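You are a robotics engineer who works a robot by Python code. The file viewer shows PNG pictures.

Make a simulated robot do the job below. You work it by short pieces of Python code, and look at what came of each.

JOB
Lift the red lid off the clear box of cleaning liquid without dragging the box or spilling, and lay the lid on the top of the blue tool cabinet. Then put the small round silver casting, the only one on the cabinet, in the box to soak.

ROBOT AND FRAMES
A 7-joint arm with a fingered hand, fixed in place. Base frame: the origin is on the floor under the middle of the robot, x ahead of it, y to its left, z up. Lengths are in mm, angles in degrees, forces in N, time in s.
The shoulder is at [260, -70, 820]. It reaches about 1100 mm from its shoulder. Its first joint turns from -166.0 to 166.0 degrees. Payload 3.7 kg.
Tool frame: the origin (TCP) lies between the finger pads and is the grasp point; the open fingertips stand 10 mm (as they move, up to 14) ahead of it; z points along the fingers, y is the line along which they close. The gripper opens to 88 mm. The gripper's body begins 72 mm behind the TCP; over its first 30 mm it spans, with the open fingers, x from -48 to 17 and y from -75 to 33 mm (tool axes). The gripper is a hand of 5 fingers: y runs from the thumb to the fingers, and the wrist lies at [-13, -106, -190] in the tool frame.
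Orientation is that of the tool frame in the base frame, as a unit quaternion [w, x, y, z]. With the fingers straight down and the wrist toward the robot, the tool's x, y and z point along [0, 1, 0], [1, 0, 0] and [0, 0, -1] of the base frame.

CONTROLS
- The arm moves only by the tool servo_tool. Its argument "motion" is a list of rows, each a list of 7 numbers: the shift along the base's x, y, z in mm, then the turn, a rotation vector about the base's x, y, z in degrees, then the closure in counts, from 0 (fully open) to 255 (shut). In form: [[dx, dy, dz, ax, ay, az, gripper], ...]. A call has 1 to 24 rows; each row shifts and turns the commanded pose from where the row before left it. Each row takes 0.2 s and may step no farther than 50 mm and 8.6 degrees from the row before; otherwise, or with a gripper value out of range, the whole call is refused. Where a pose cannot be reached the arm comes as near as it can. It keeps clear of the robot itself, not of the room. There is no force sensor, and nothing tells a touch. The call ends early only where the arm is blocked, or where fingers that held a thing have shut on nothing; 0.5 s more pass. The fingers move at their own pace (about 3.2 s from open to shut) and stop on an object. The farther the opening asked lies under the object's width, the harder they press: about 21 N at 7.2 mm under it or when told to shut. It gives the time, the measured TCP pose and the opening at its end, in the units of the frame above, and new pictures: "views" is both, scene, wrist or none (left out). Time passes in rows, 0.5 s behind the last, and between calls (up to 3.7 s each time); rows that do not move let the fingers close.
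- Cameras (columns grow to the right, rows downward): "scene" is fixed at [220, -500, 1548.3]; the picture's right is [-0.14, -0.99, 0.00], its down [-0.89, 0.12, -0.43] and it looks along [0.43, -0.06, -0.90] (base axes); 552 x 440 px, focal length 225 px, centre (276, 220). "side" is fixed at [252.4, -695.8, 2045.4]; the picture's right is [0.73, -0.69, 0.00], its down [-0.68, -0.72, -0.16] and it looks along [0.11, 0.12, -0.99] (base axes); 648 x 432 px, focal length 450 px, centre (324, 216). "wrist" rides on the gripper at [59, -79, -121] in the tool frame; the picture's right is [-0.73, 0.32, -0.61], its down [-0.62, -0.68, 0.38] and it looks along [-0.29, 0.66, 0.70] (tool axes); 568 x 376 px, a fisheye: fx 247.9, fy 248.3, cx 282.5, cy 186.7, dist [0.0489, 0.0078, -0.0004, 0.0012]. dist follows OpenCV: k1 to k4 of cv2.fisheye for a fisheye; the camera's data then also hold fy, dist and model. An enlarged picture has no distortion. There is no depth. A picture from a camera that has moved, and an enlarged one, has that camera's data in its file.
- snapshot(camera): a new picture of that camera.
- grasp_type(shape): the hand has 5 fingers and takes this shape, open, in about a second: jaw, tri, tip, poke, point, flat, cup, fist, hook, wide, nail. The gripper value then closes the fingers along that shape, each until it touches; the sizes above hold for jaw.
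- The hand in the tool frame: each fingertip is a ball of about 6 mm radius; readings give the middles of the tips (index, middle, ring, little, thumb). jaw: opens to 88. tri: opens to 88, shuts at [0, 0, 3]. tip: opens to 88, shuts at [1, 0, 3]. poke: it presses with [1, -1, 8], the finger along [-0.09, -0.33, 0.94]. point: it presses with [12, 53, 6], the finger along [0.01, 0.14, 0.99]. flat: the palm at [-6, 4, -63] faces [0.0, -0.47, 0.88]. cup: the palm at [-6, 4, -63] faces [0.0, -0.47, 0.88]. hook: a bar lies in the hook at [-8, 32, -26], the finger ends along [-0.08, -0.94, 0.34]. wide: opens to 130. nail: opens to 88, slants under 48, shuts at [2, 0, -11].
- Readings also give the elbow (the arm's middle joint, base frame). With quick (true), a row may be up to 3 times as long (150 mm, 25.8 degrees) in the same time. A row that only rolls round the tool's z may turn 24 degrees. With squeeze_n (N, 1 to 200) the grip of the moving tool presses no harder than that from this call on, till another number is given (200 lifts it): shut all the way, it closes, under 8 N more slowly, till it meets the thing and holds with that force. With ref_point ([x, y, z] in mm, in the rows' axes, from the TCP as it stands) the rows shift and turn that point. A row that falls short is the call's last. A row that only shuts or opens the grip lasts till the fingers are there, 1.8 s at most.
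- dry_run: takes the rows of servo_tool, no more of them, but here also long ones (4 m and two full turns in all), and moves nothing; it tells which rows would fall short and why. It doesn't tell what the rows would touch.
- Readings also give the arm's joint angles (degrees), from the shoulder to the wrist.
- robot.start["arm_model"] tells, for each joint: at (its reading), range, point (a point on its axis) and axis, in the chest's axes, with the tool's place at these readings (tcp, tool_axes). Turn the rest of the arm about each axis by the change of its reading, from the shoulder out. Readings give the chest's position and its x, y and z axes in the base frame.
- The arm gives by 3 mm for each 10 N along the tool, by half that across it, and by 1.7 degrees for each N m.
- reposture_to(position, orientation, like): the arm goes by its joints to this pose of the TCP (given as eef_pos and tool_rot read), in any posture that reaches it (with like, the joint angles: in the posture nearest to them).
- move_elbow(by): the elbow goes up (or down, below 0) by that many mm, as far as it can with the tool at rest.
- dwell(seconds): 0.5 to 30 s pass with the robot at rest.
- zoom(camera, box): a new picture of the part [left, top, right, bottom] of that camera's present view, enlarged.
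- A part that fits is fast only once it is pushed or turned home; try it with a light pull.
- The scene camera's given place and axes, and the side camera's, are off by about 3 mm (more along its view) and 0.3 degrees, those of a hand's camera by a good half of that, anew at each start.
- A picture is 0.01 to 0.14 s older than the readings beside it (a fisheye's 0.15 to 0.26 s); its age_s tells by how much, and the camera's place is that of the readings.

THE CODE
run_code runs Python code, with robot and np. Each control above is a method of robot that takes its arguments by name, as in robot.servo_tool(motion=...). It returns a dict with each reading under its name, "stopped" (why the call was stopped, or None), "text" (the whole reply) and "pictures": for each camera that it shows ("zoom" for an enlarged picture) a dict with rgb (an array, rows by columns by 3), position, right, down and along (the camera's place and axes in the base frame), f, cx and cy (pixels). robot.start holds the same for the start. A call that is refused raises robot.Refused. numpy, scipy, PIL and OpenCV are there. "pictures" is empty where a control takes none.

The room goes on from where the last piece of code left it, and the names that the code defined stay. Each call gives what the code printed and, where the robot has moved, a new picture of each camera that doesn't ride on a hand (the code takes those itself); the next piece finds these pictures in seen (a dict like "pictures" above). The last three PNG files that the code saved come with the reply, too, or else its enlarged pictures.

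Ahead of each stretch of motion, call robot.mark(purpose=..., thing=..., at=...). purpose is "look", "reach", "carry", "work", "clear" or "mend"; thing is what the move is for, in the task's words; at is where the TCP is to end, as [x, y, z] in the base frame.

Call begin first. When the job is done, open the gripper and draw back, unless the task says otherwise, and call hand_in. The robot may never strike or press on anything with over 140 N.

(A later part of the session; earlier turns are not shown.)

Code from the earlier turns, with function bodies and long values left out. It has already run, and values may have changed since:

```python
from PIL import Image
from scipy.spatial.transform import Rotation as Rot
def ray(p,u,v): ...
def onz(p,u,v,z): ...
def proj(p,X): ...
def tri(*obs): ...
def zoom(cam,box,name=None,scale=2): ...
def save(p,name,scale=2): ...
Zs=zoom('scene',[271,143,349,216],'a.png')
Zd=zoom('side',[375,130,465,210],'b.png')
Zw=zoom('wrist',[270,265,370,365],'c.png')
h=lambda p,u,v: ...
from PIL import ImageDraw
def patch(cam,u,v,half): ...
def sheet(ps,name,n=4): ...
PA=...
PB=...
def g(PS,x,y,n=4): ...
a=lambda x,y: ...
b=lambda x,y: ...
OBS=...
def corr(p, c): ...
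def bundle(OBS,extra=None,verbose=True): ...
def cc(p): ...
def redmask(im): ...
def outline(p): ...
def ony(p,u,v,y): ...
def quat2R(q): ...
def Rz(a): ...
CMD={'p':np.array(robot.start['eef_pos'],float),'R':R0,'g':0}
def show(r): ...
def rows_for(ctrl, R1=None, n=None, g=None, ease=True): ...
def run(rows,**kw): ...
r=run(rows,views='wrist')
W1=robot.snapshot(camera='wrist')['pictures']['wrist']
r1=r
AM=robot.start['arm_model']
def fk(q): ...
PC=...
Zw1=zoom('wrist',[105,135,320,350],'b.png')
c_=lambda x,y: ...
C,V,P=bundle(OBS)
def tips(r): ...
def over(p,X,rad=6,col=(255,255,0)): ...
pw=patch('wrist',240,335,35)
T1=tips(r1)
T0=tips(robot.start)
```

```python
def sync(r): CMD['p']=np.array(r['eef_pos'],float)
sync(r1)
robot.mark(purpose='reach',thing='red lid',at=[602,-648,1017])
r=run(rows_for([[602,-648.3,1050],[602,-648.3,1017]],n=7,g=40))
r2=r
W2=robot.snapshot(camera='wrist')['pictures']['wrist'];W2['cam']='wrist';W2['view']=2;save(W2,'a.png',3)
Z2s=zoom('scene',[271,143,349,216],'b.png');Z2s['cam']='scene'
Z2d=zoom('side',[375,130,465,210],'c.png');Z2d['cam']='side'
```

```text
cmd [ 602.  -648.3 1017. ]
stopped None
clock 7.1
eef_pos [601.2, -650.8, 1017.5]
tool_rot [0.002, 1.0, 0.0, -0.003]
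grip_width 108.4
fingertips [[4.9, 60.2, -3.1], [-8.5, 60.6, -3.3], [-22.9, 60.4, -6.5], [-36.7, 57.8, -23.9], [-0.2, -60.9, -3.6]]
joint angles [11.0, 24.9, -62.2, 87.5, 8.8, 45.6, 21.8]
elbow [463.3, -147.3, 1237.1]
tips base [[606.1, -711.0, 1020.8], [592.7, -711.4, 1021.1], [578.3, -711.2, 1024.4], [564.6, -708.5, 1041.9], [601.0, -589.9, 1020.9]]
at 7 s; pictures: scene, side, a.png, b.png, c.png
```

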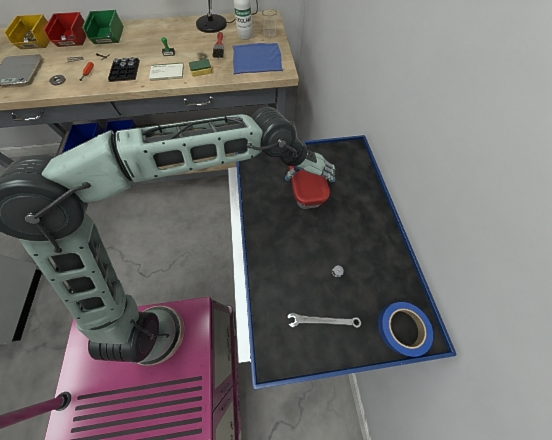

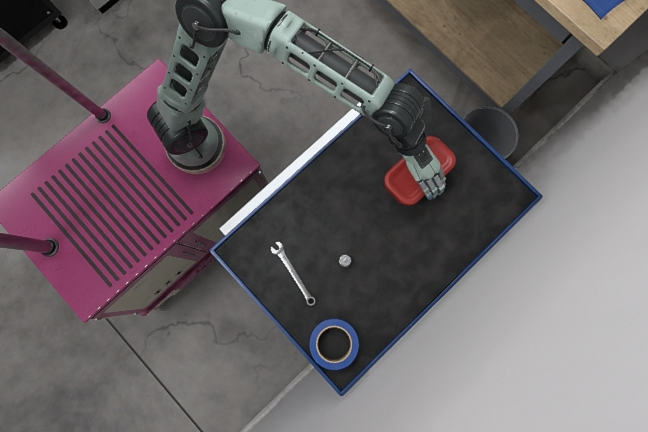

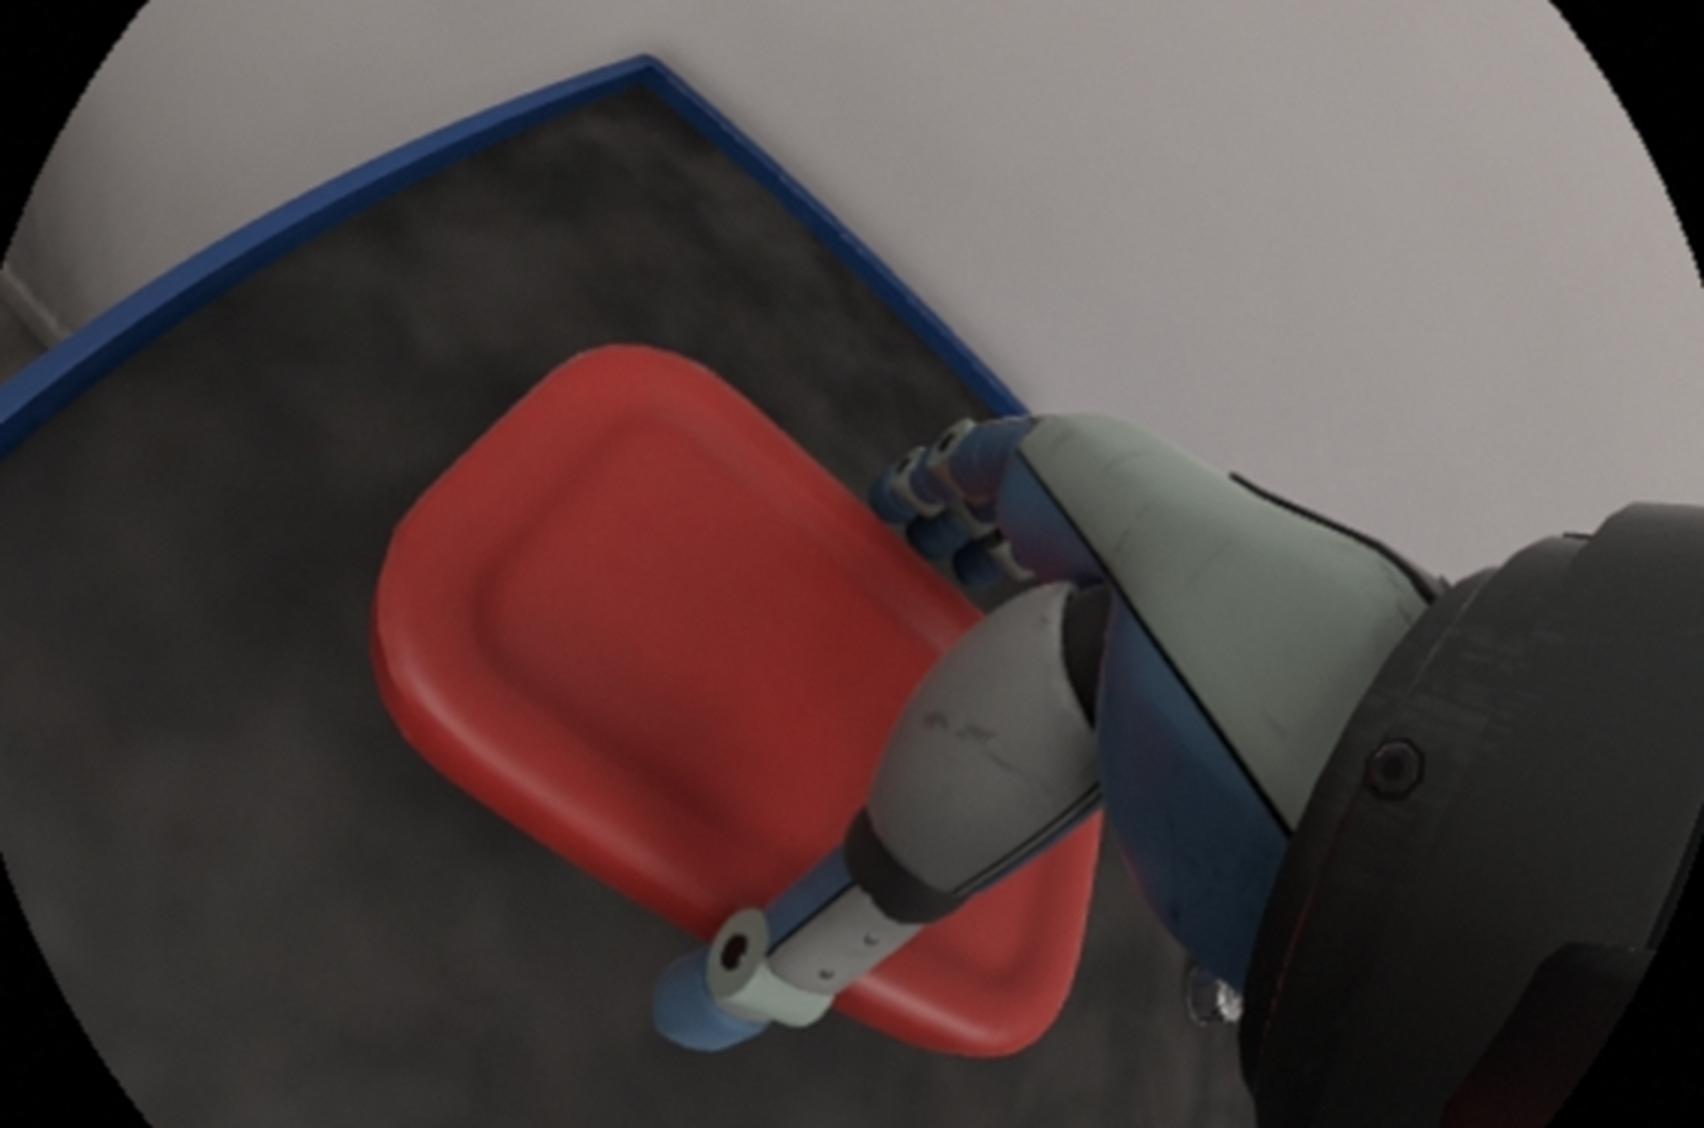

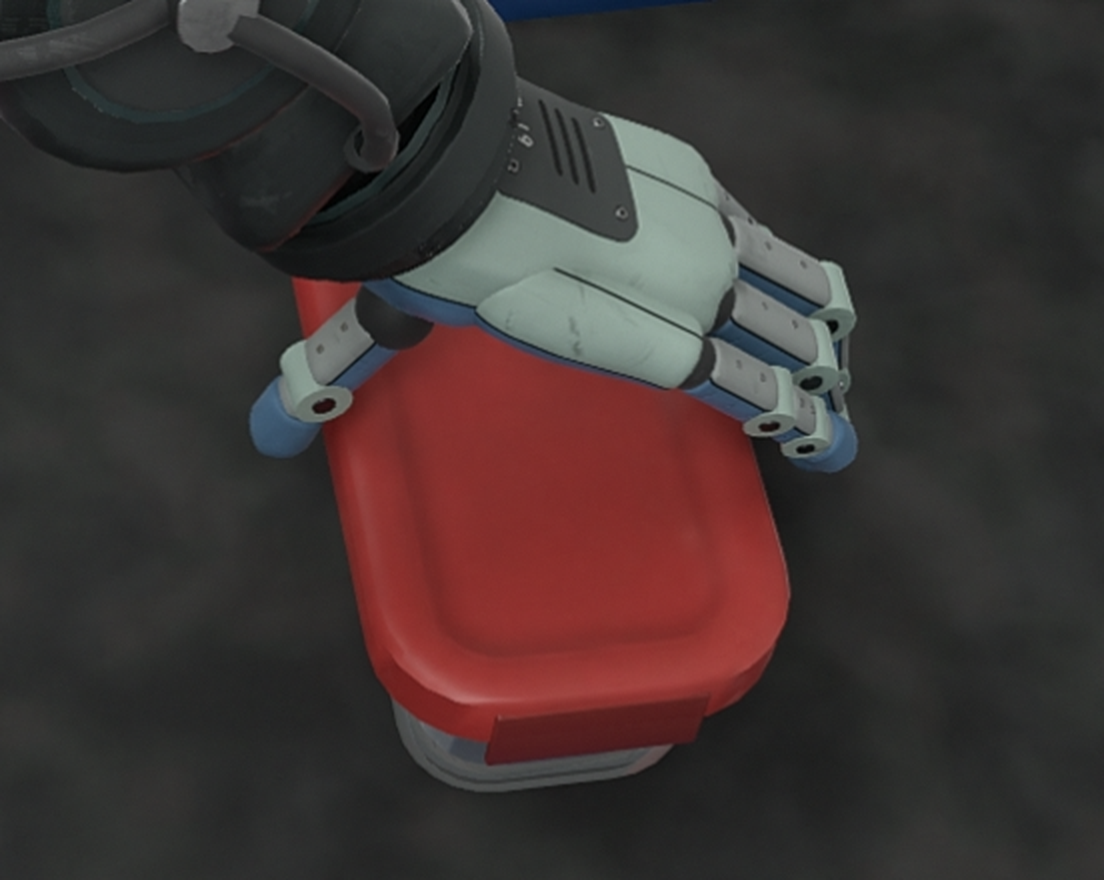

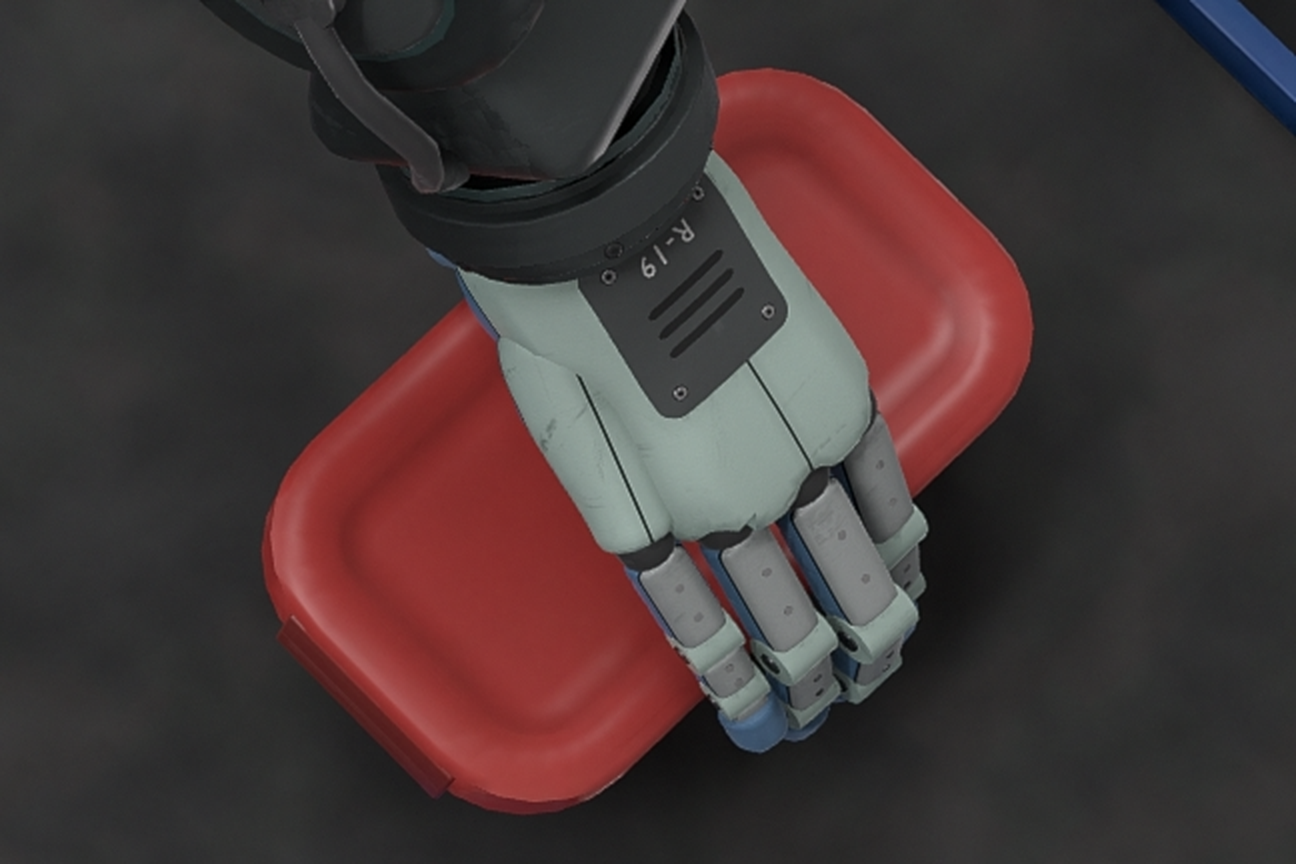

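```python
Zw2=zoom('wrist',[115,100,385,365],'a.png');Zw2['cam']='wrist';Zw2['view']=2
print(Zw2['position'])
def edge_lines(p):
    # returns for near and far long edges the (y,z) sight line
    q=cc(p);o=outline(p);pts=np.array([onz(q,u,v,1020) for u,v in o])
    out=[]
    for side in (0,1):
        ys=[]
        for x in (622,630,638,646):
            s=pts[abs(pts[:,0]-x)<3][:,1]
            ys.append(s.max() if side==0 else s.min())
        out.append((q['position'][1:],np.array([np.median(ys),1020])))
    return out
def inter(ls):
    A=np.zeros((2,2));b_=np.zeros(2)
    for o,p in ls:
        d=(p-o)/np.linalg.norm(p-o);M=np.eye(2)-np.outer(d,d);A+=M;b_+=M@o
    return np.linalg.solve(A,b_).round(1)
E={n:edge_lines(p) for n,p in dict(d=Zd,s=Zs,w1=Zw1,w2=Zw2).items()}
for n in E: print(n,E[n])
print('far',inter([E['d'][1],E['w2'][1]]),inter([E['w1'][1],E['w2'][1]]),'near',inter([E['d'][0],E['w2'][0]]),inter([E['w1'][0],E['w2'][0]]))
```

```text
[ 661.8 -571.  1138. ]
d [(array([-694.52503534, 2041.54845843]), array([-598.94926432, 1020.        ])), (array([-694.52503534, 2041.54845843]), array([-697.22244623, 1020.        ]))]
s [(array([-500.96607813, 1552.55828867]), array([-598.33644461, 1020.        ])), (array([-500.96607813, 1552.55828867]), array([-699.10402896, 1020.        ]))]
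w1 [(array([-568.71258588, 1193.34927681]), array([-597.7697685, 1020.       ])), (array([-568.71258588, 1193.34927681]), array([-701.07673191, 1020.        ]))]
w2 [(array([-573.96613273, 1136.43753956]), array([-597.66568966, 1020.        ])), (array([-573.96613273, 1136.43753956]), array([-702.53974891, 1020.        ]))]
far [-697.2 1024.8] [-697.8 1024.3] near [-598.5 1015.7] [-598.3 1017.1]
at 7 s; pictures: a.png
```

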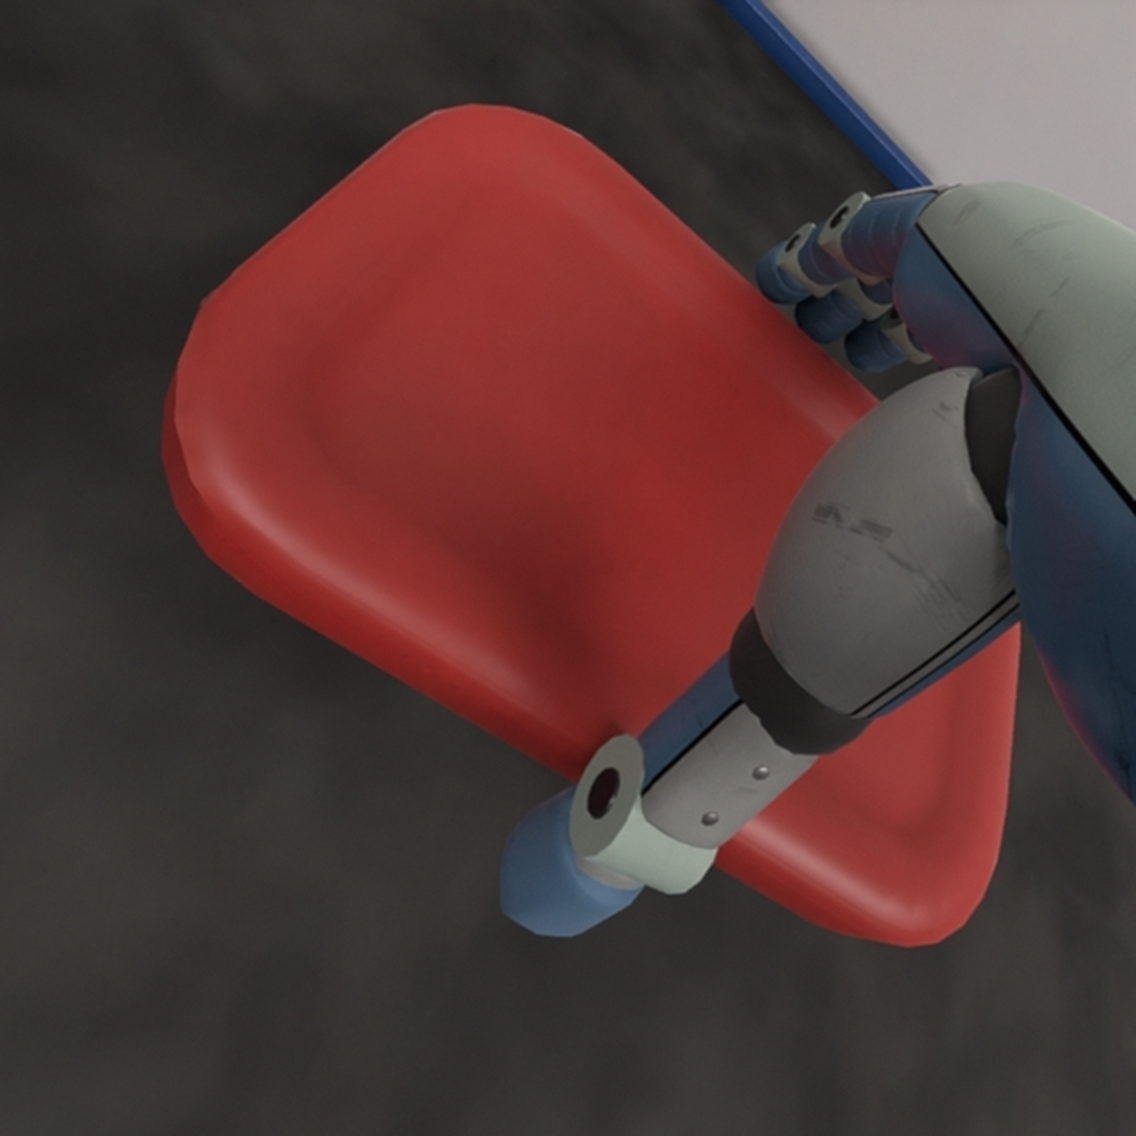

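```python
sync(r2)
r=run([[0,3,-0.5,0,0,0,40],[0,0,0,0,0,0,255],[0,0,0,0,0,0,255]],squeeze_n=10)
r3=r
Z3w=zoom('wrist',[115,100,385,365],'a.png');Z3w['cam']='wrist';Z3w['view']=3
Z3s=zoom('scene',[271,143,349,216],'b.png');Z3s['cam']='scene'
```

```text
cmd [ 601.2 -647.8 1017. ]
stopped None
clock 8.6
eef_pos [601.0, -646.1, 1018.5]
tool_rot [0.002, 1.0, 0.0, -0.002]
grip_width 95.0
fingertips [[5.3, 55.5, 0.2], [-8.8, 52.8, 1.2], [-22.9, 53.2, -1.2], [-36.8, 45.7, -14.8], [0.6, -53.2, -1.2]]
joint angles [10.3, 24.5, -62.6, 88.0, 8.4, 45.4, 22.0]
elbow [460.1, -143.8, 1236.0]
tips base [[606.3, -701.6, 1018.5], [592.2, -698.9, 1017.5], [578.1, -699.3, 1020.0], [564.3, -691.7, 1033.6], [601.6, -592.9, 1019.5]]
at 9 s; pictures: scene, side, a.png, b.png
```

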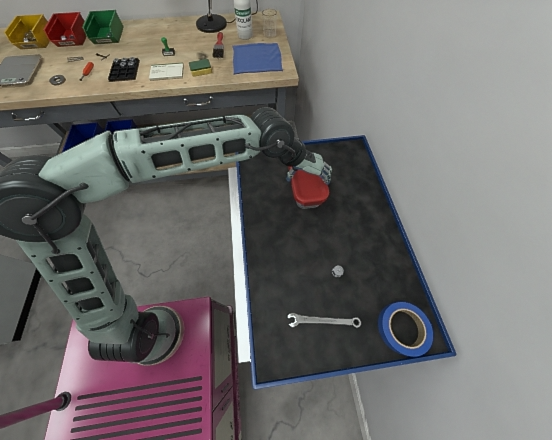

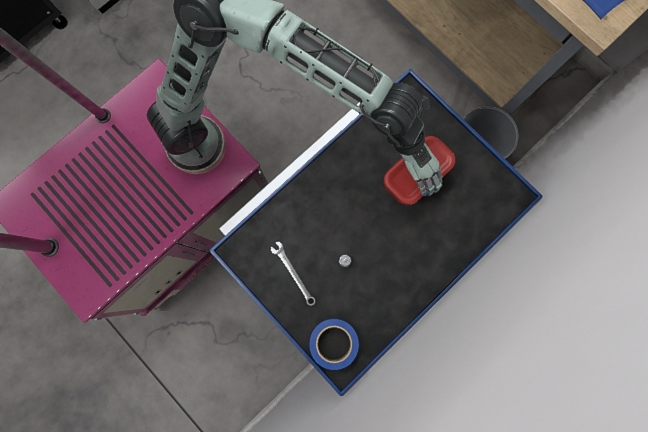

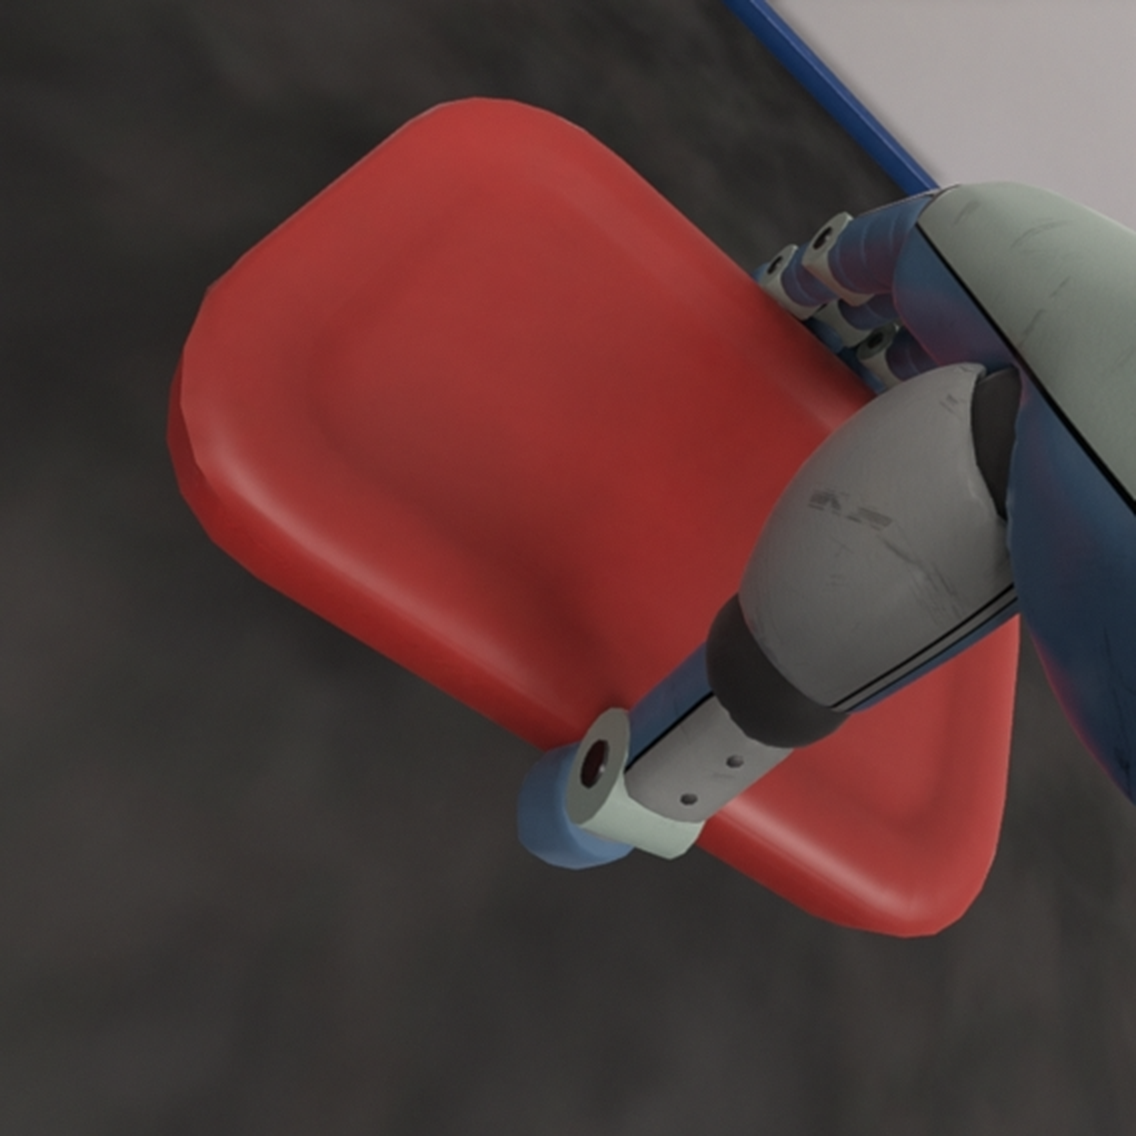

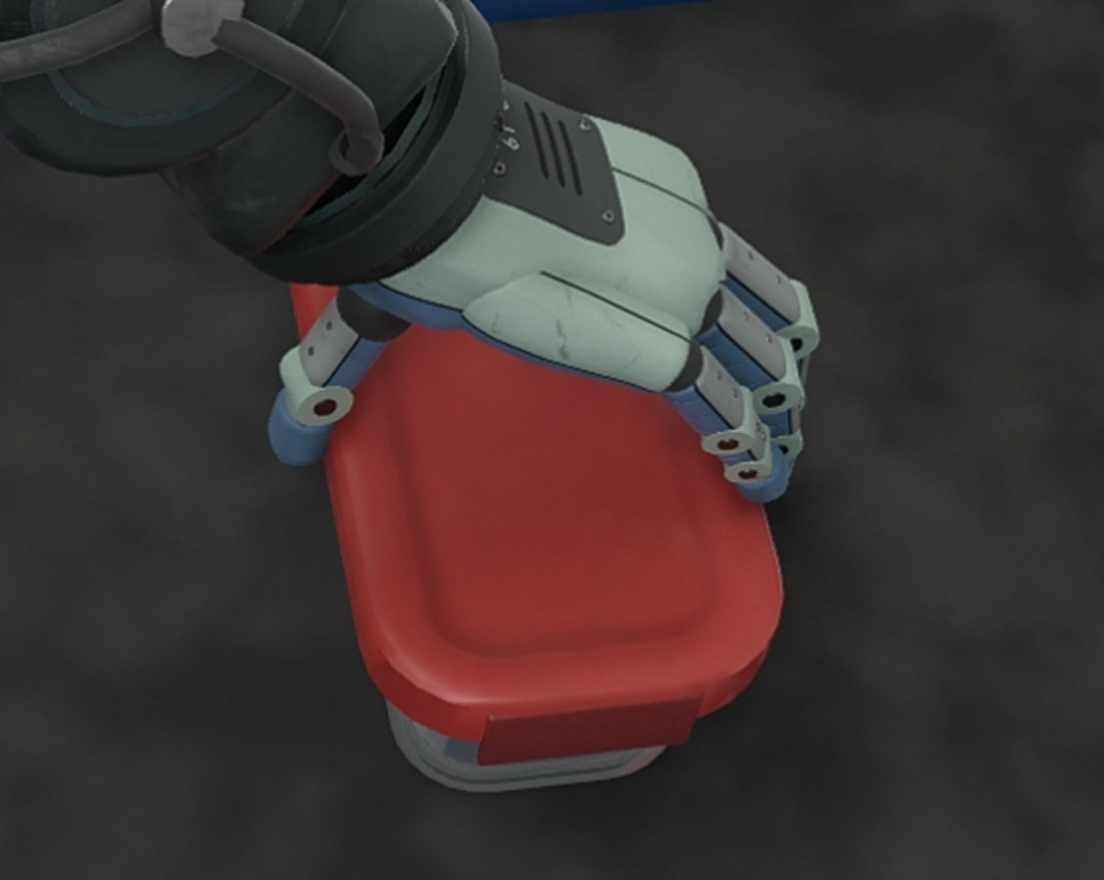

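```python
sync(r3)
robot.mark(purpose='carry',thing='red lid',at=[601,-646,1036])
r=run([[0,0,dz,0,0,0,255] for dz in (1.5,2.5,3,3.5,3.5,3.5)])
r4=r
Z4w=zoom('wrist',[115,100,385,365],'a.png');Z4w['cam']='wrist';Z4w['view']=4
Z4s=zoom('scene',[271,143,349,216],'b.png');Z4s['cam']='scene'
```

```text
cmd [ 601.  -646.1 1036. ]
stopped None
clock 10.1
eef_pos [601.8, -645.9, 1034.4]
tool_rot [0.002, 1.0, 0.0, -0.003]
grip_width 94.2
fingertips [[4.8, 54.0, 0.2], [-10.0, 52.1, 2.2], [-23.3, 52.2, -0.8], [-36.8, 45.7, -14.8], [-0.4, -54.1, -0.8]]
joint angles [10.3, 24.3, -62.8, 86.0, 8.0, 47.6, 22.3]
elbow [458.8, -142.5, 1237.7]
tips base [[606.6, -699.9, 1034.4], [591.8, -698.0, 1032.5], [578.5, -698.1, 1035.5], [565.1, -691.5, 1049.6], [601.4, -591.8, 1035.0]]
at 12 s; pictures: scene, side, a.png, b.png
```

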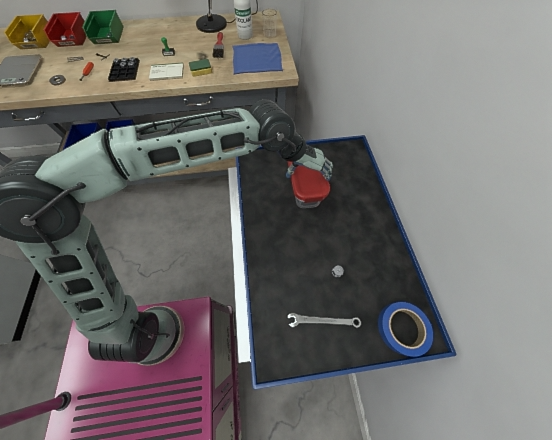

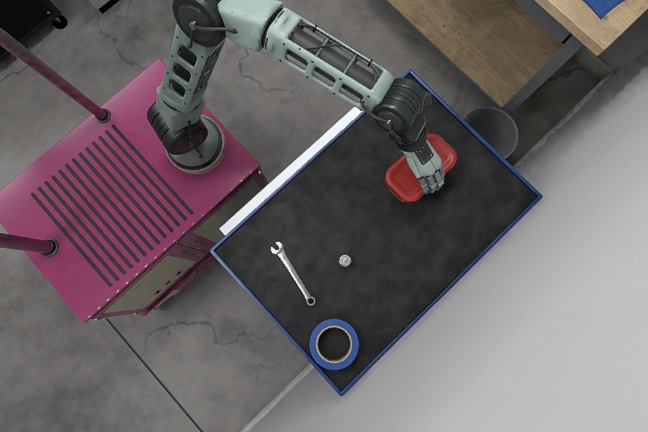

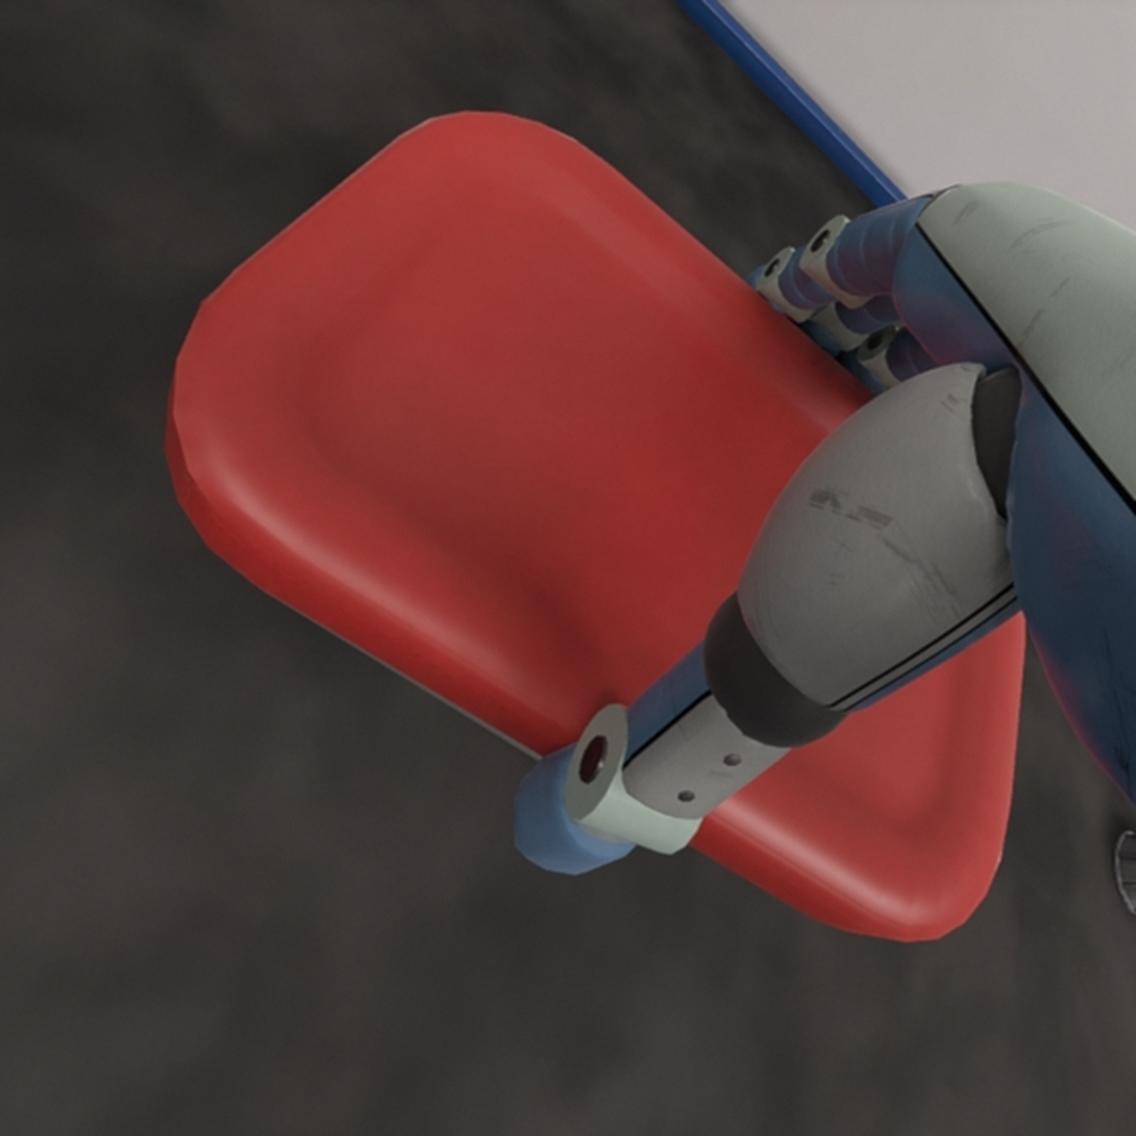

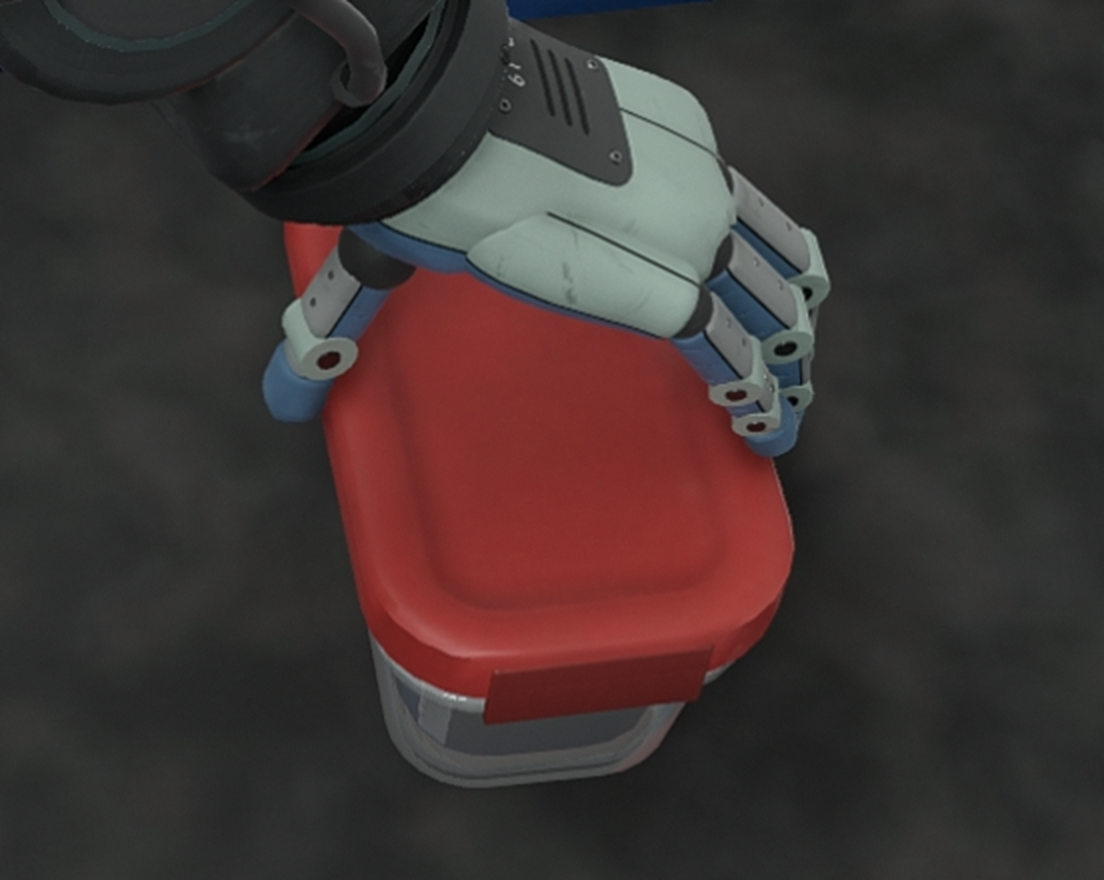

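```python
def path_rows(way,rad,R1=None,vmax=30,acc=7,vend=2.5,g=None,rot_span=(0,1)):
    # polyline with rounded corners and a trapezoid speed profile (mm per row)
    pts=[CMD['p']]+[np.array(w,float) for w in way];cur=[pts[0]]
    for i in range(1,len(pts)-1):
        a_,b_,c2=pts[i-1:i+2];ra,rb=rad[i-1]
        p0=b_+(a_-b_)/np.linalg.norm(a_-b_)*ra;p2=b_+(c2-b_)/np.linalg.norm(c2-b_)*rb
        cur+=[(1-t)**2*p0+2*t*(1-t)*b_+t*t*p2 for t in np.linspace(0,1,40)]
    cur=np.array(cur+[pts[-1]]);L=np.r_[0,np.cumsum(np.linalg.norm(np.diff(cur,axis=0),axis=1))]
    ss=np.linspace(0,L[-1],2000);v=np.minimum(vmax,np.minimum(np.sqrt(9+2*acc*ss),np.sqrt(vend**2+2*acc*0.6*(L[-1]-ss))))
    tt=np.r_[0,np.cumsum(np.diff(ss)/((v[1:]+v[:-1])/2))];n=int(np.ceil(tt[-1]))
    s=np.interp(np.linspace(0,tt[-1],n+1),tt,ss)
    Pp=np.stack([np.interp(s,L,cur[:,k]) for k in range(3)],1)
    R1=CMD['R'] if R1 is None else R1;rv=(R1*CMD['R'].inv()).as_rotvec(degrees=True)
    u=np.clip((np.linspace(0,1,n+1)-rot_span[0])/(rot_span[1]-rot_span[0]),0,1);w=0.5*u+0.5*(0.5-0.5*np.cos(np.pi*u))
    gg=[CMD['g']]*n if g is None else ([g(i,Pp[i]) for i in range(n)] if callable(g) else [g]*n)
    rows=[[*map(float,Pp[i+1]-Pp[i]),*map(float,rv*(w[i+1]-w[i])),int(gg[i])] for i in range(n)]
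    return rows,Pp
sync(r4)
rows,Pp=path_rows([[601.8,-645.9,1072],[395,-540,1072],[395,-540,981]],[(22,40),(40,45)])
print(len(rows));print(Pp.round(0))
assert len(rows)<=24
robot.mark(purpose='carry',thing='red lid',at=[395,-540,976])
r=run(rows);r5=r
W5=robot.snapshot(camera='wrist')['pictures']['wrist'];W5['cam']='wrist';W5['view']=5;save(W5,'a.png',3)
Z5s=zoom('scene',[240,200,340,290],'b.png');Z5s['cam']='scene'
Z5b=zoom('scene',[271,143,349,216],'c.png');Z5b['cam']='scene'
```

```text
16
[[ 602. -646. 1034.]
 [ 602. -646. 1041.]
 [ 601. -646. 1054.]
 [ 590. -640. 1068.]
 [ 566. -628. 1072.]
 [ 540. -614. 1072.]
 [ 513. -600. 1072.]
 [ 487. -587. 1072.]
 [ 460. -573. 1072.]
 [ 434. -560. 1072.]
 [ 409. -547. 1066.]
 [ 397. -541. 1045.]
 [ 395. -540. 1024.]
 [ 395. -540. 1007.]
 [ 395. -540.  994.]
 [ 395. -540.  986.]
 [ 395. -540.  981.]]
cmd [ 395. -540.  981.]
stopped None
clock 16.6
eef_pos [396.2, -540.6, 979.7]
tool_rot [-0.002, 1.0, 0.0, 0.0]
grip_width 92.0
fingertips [[4.8, 54.0, 0.2], [-9.1, 51.9, 1.7], [-23.3, 50.9, -0.3], [-36.8, 45.7, -14.8], [0.1, -54.7, -1.3]]
joint angles [0.1, -16.0, -59.3, 118.9, -46.1, 43.6, 54.7]
elbow [154.3, -104.8, 1273.5]
tips base [[401.0, -594.6, 979.3], [387.1, -592.5, 977.8], [372.9, -591.5, 979.8], [359.4, -586.4, 994.3], [396.3, -485.9, 981.2]]
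at 19 s; pictures: scene, side, a.png, b.png, c.png
```

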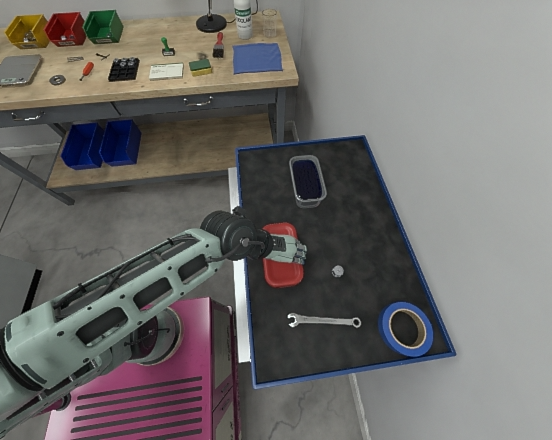

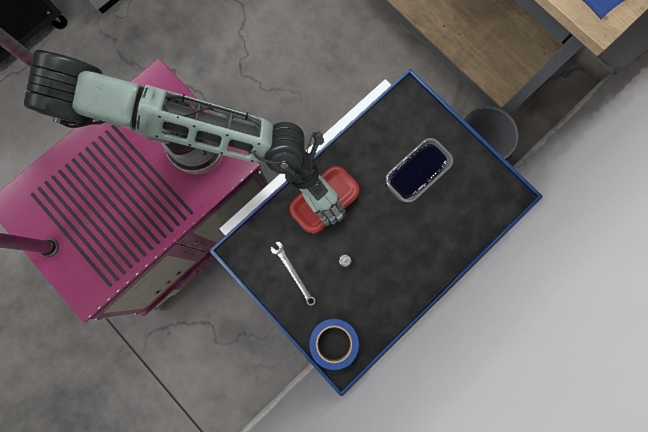

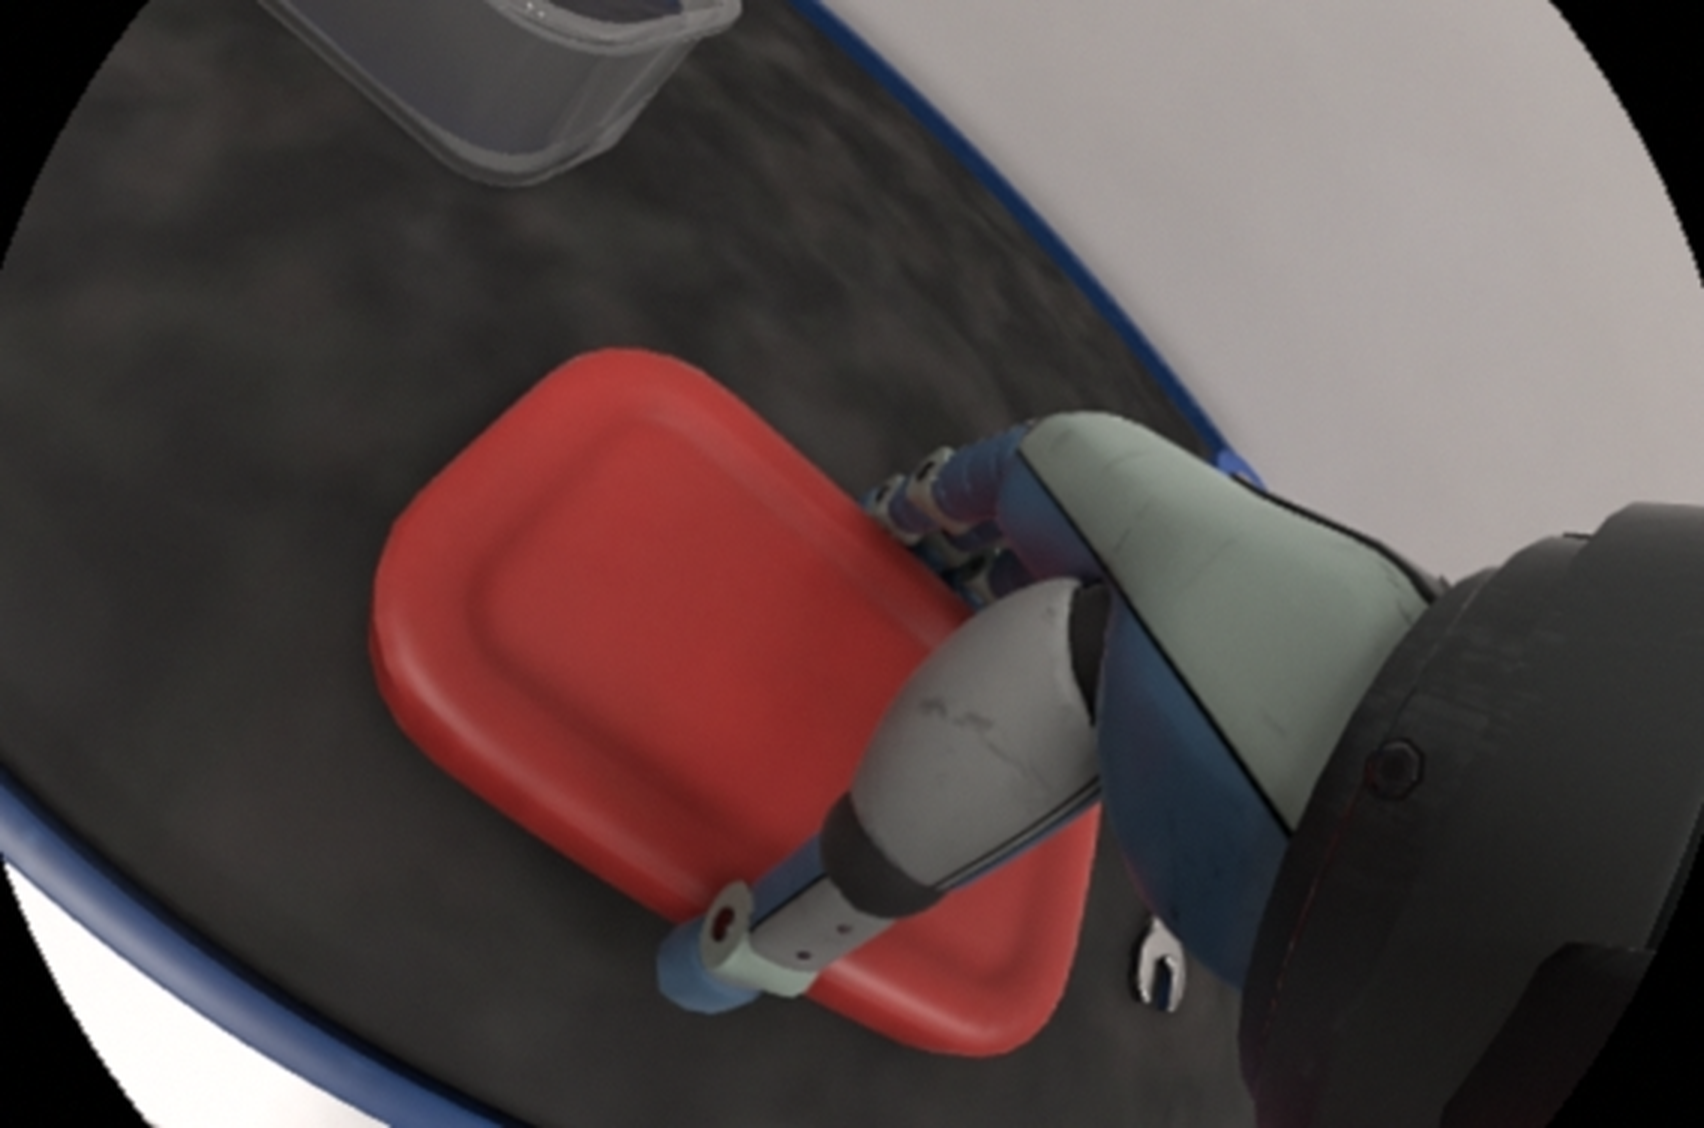

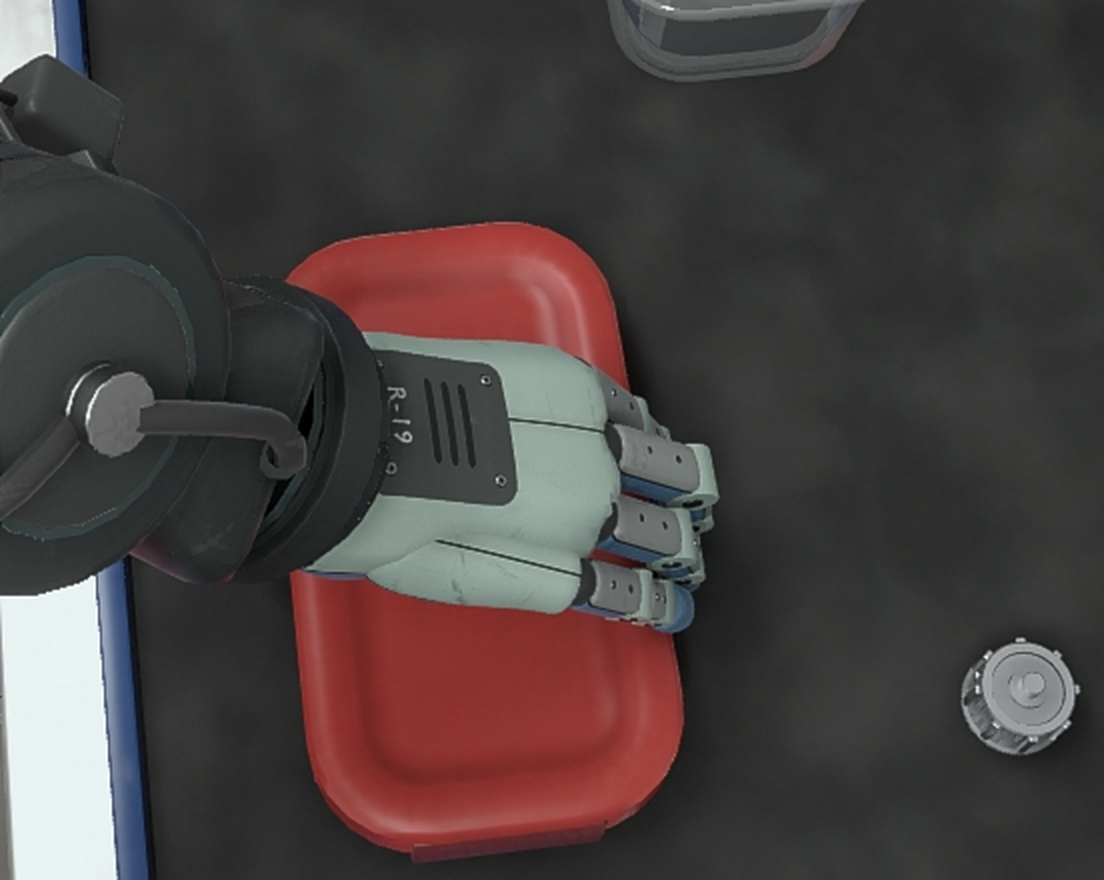

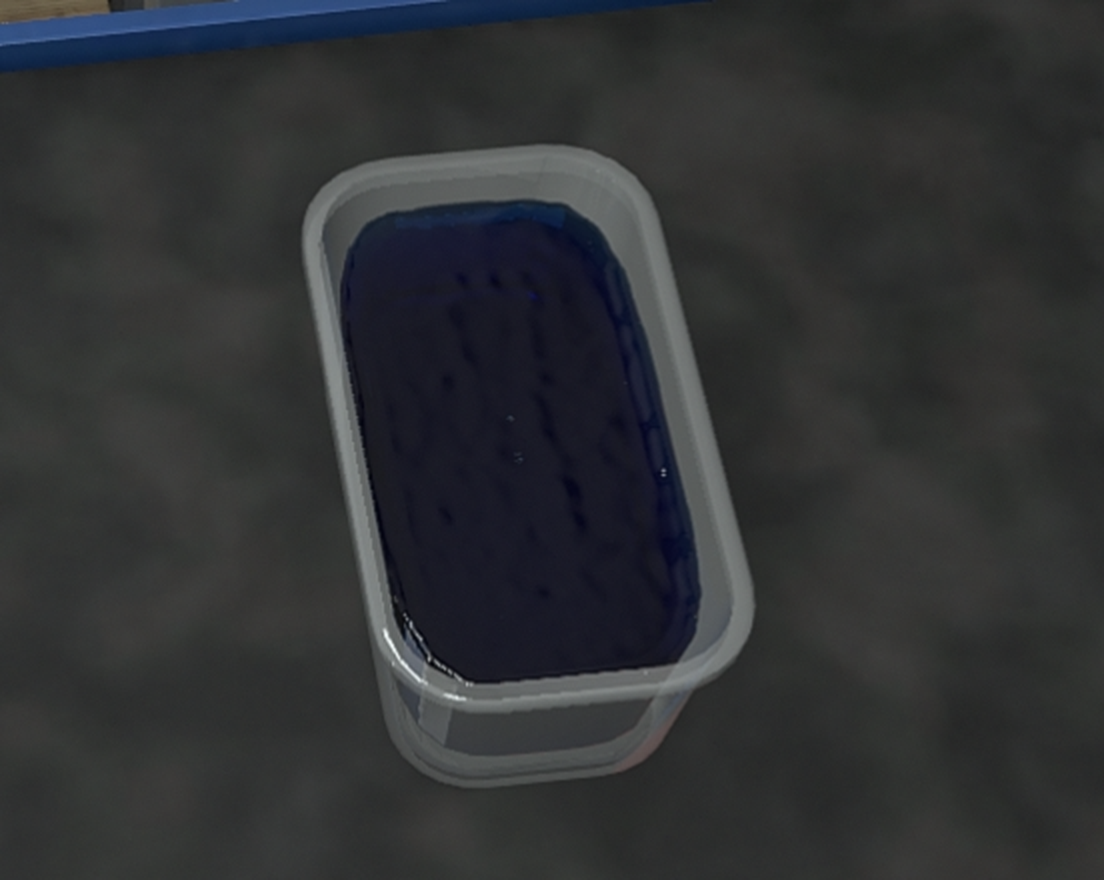

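```python
sync(r5)
Z5w=zoom('wrist',[115,100,385,365])
Z5d=zoom('side',[375,130,465,210],'c.png');Z5d['cam']='side'
r=run([[0,0,dz,0,0,0,255] for dz in (-2.5,-2,-1.5)]);r6=r
Z6w=zoom('wrist',[115,100,385,365],'a.png')
Z6s=zoom('scene',[240,200,340,290],'b.png');Z6s['cam']='scene'
for p in (Z4w,Z5w,Z6w):
    m=redmask(p['rgb']);ys,xs=np.nonzero(m);print(m.sum(),xs.mean(),ys.mean(),p['position'])
```

```text
cmd [ 396.2 -540.6  973.7]
stopped None
clock 25.5
eef_pos [397.4, -541.1, 976.4]
tool_rot [0.002, 1.0, 0.0, -0.002]
grip_width 94.6
fingertips [[5.2, 52.6, -0.4], [-9.1, 51.9, 1.7], [-22.8, 50.3, -1.6], [-36.8, 45.7, -14.8], [0.1, -54.7, -1.3]]
joint angles [0.5, -15.8, -59.3, 119.4, -46.5, 42.6, 55.1]
elbow [150.4, -103.6, 1274.9]
tips base [[402.6, -593.7, 977.0], [388.3, -593.0, 974.9], [374.6, -591.4, 978.3], [360.7, -586.7, 991.5], [397.5, -486.4, 977.5]]
85617 281.6738965392387 243.3679993459243 [ 664.2 -568.5 1154.3]
87694 279.4923369899879 244.80589321960454 [ 456.5 -463.2 1101.7]
88224 279.1743516503446 242.27771354733406 [ 456.3 -463.4 1097.5]
at 27 s; pictures: scene, side, c.png, a.png, b.png
```

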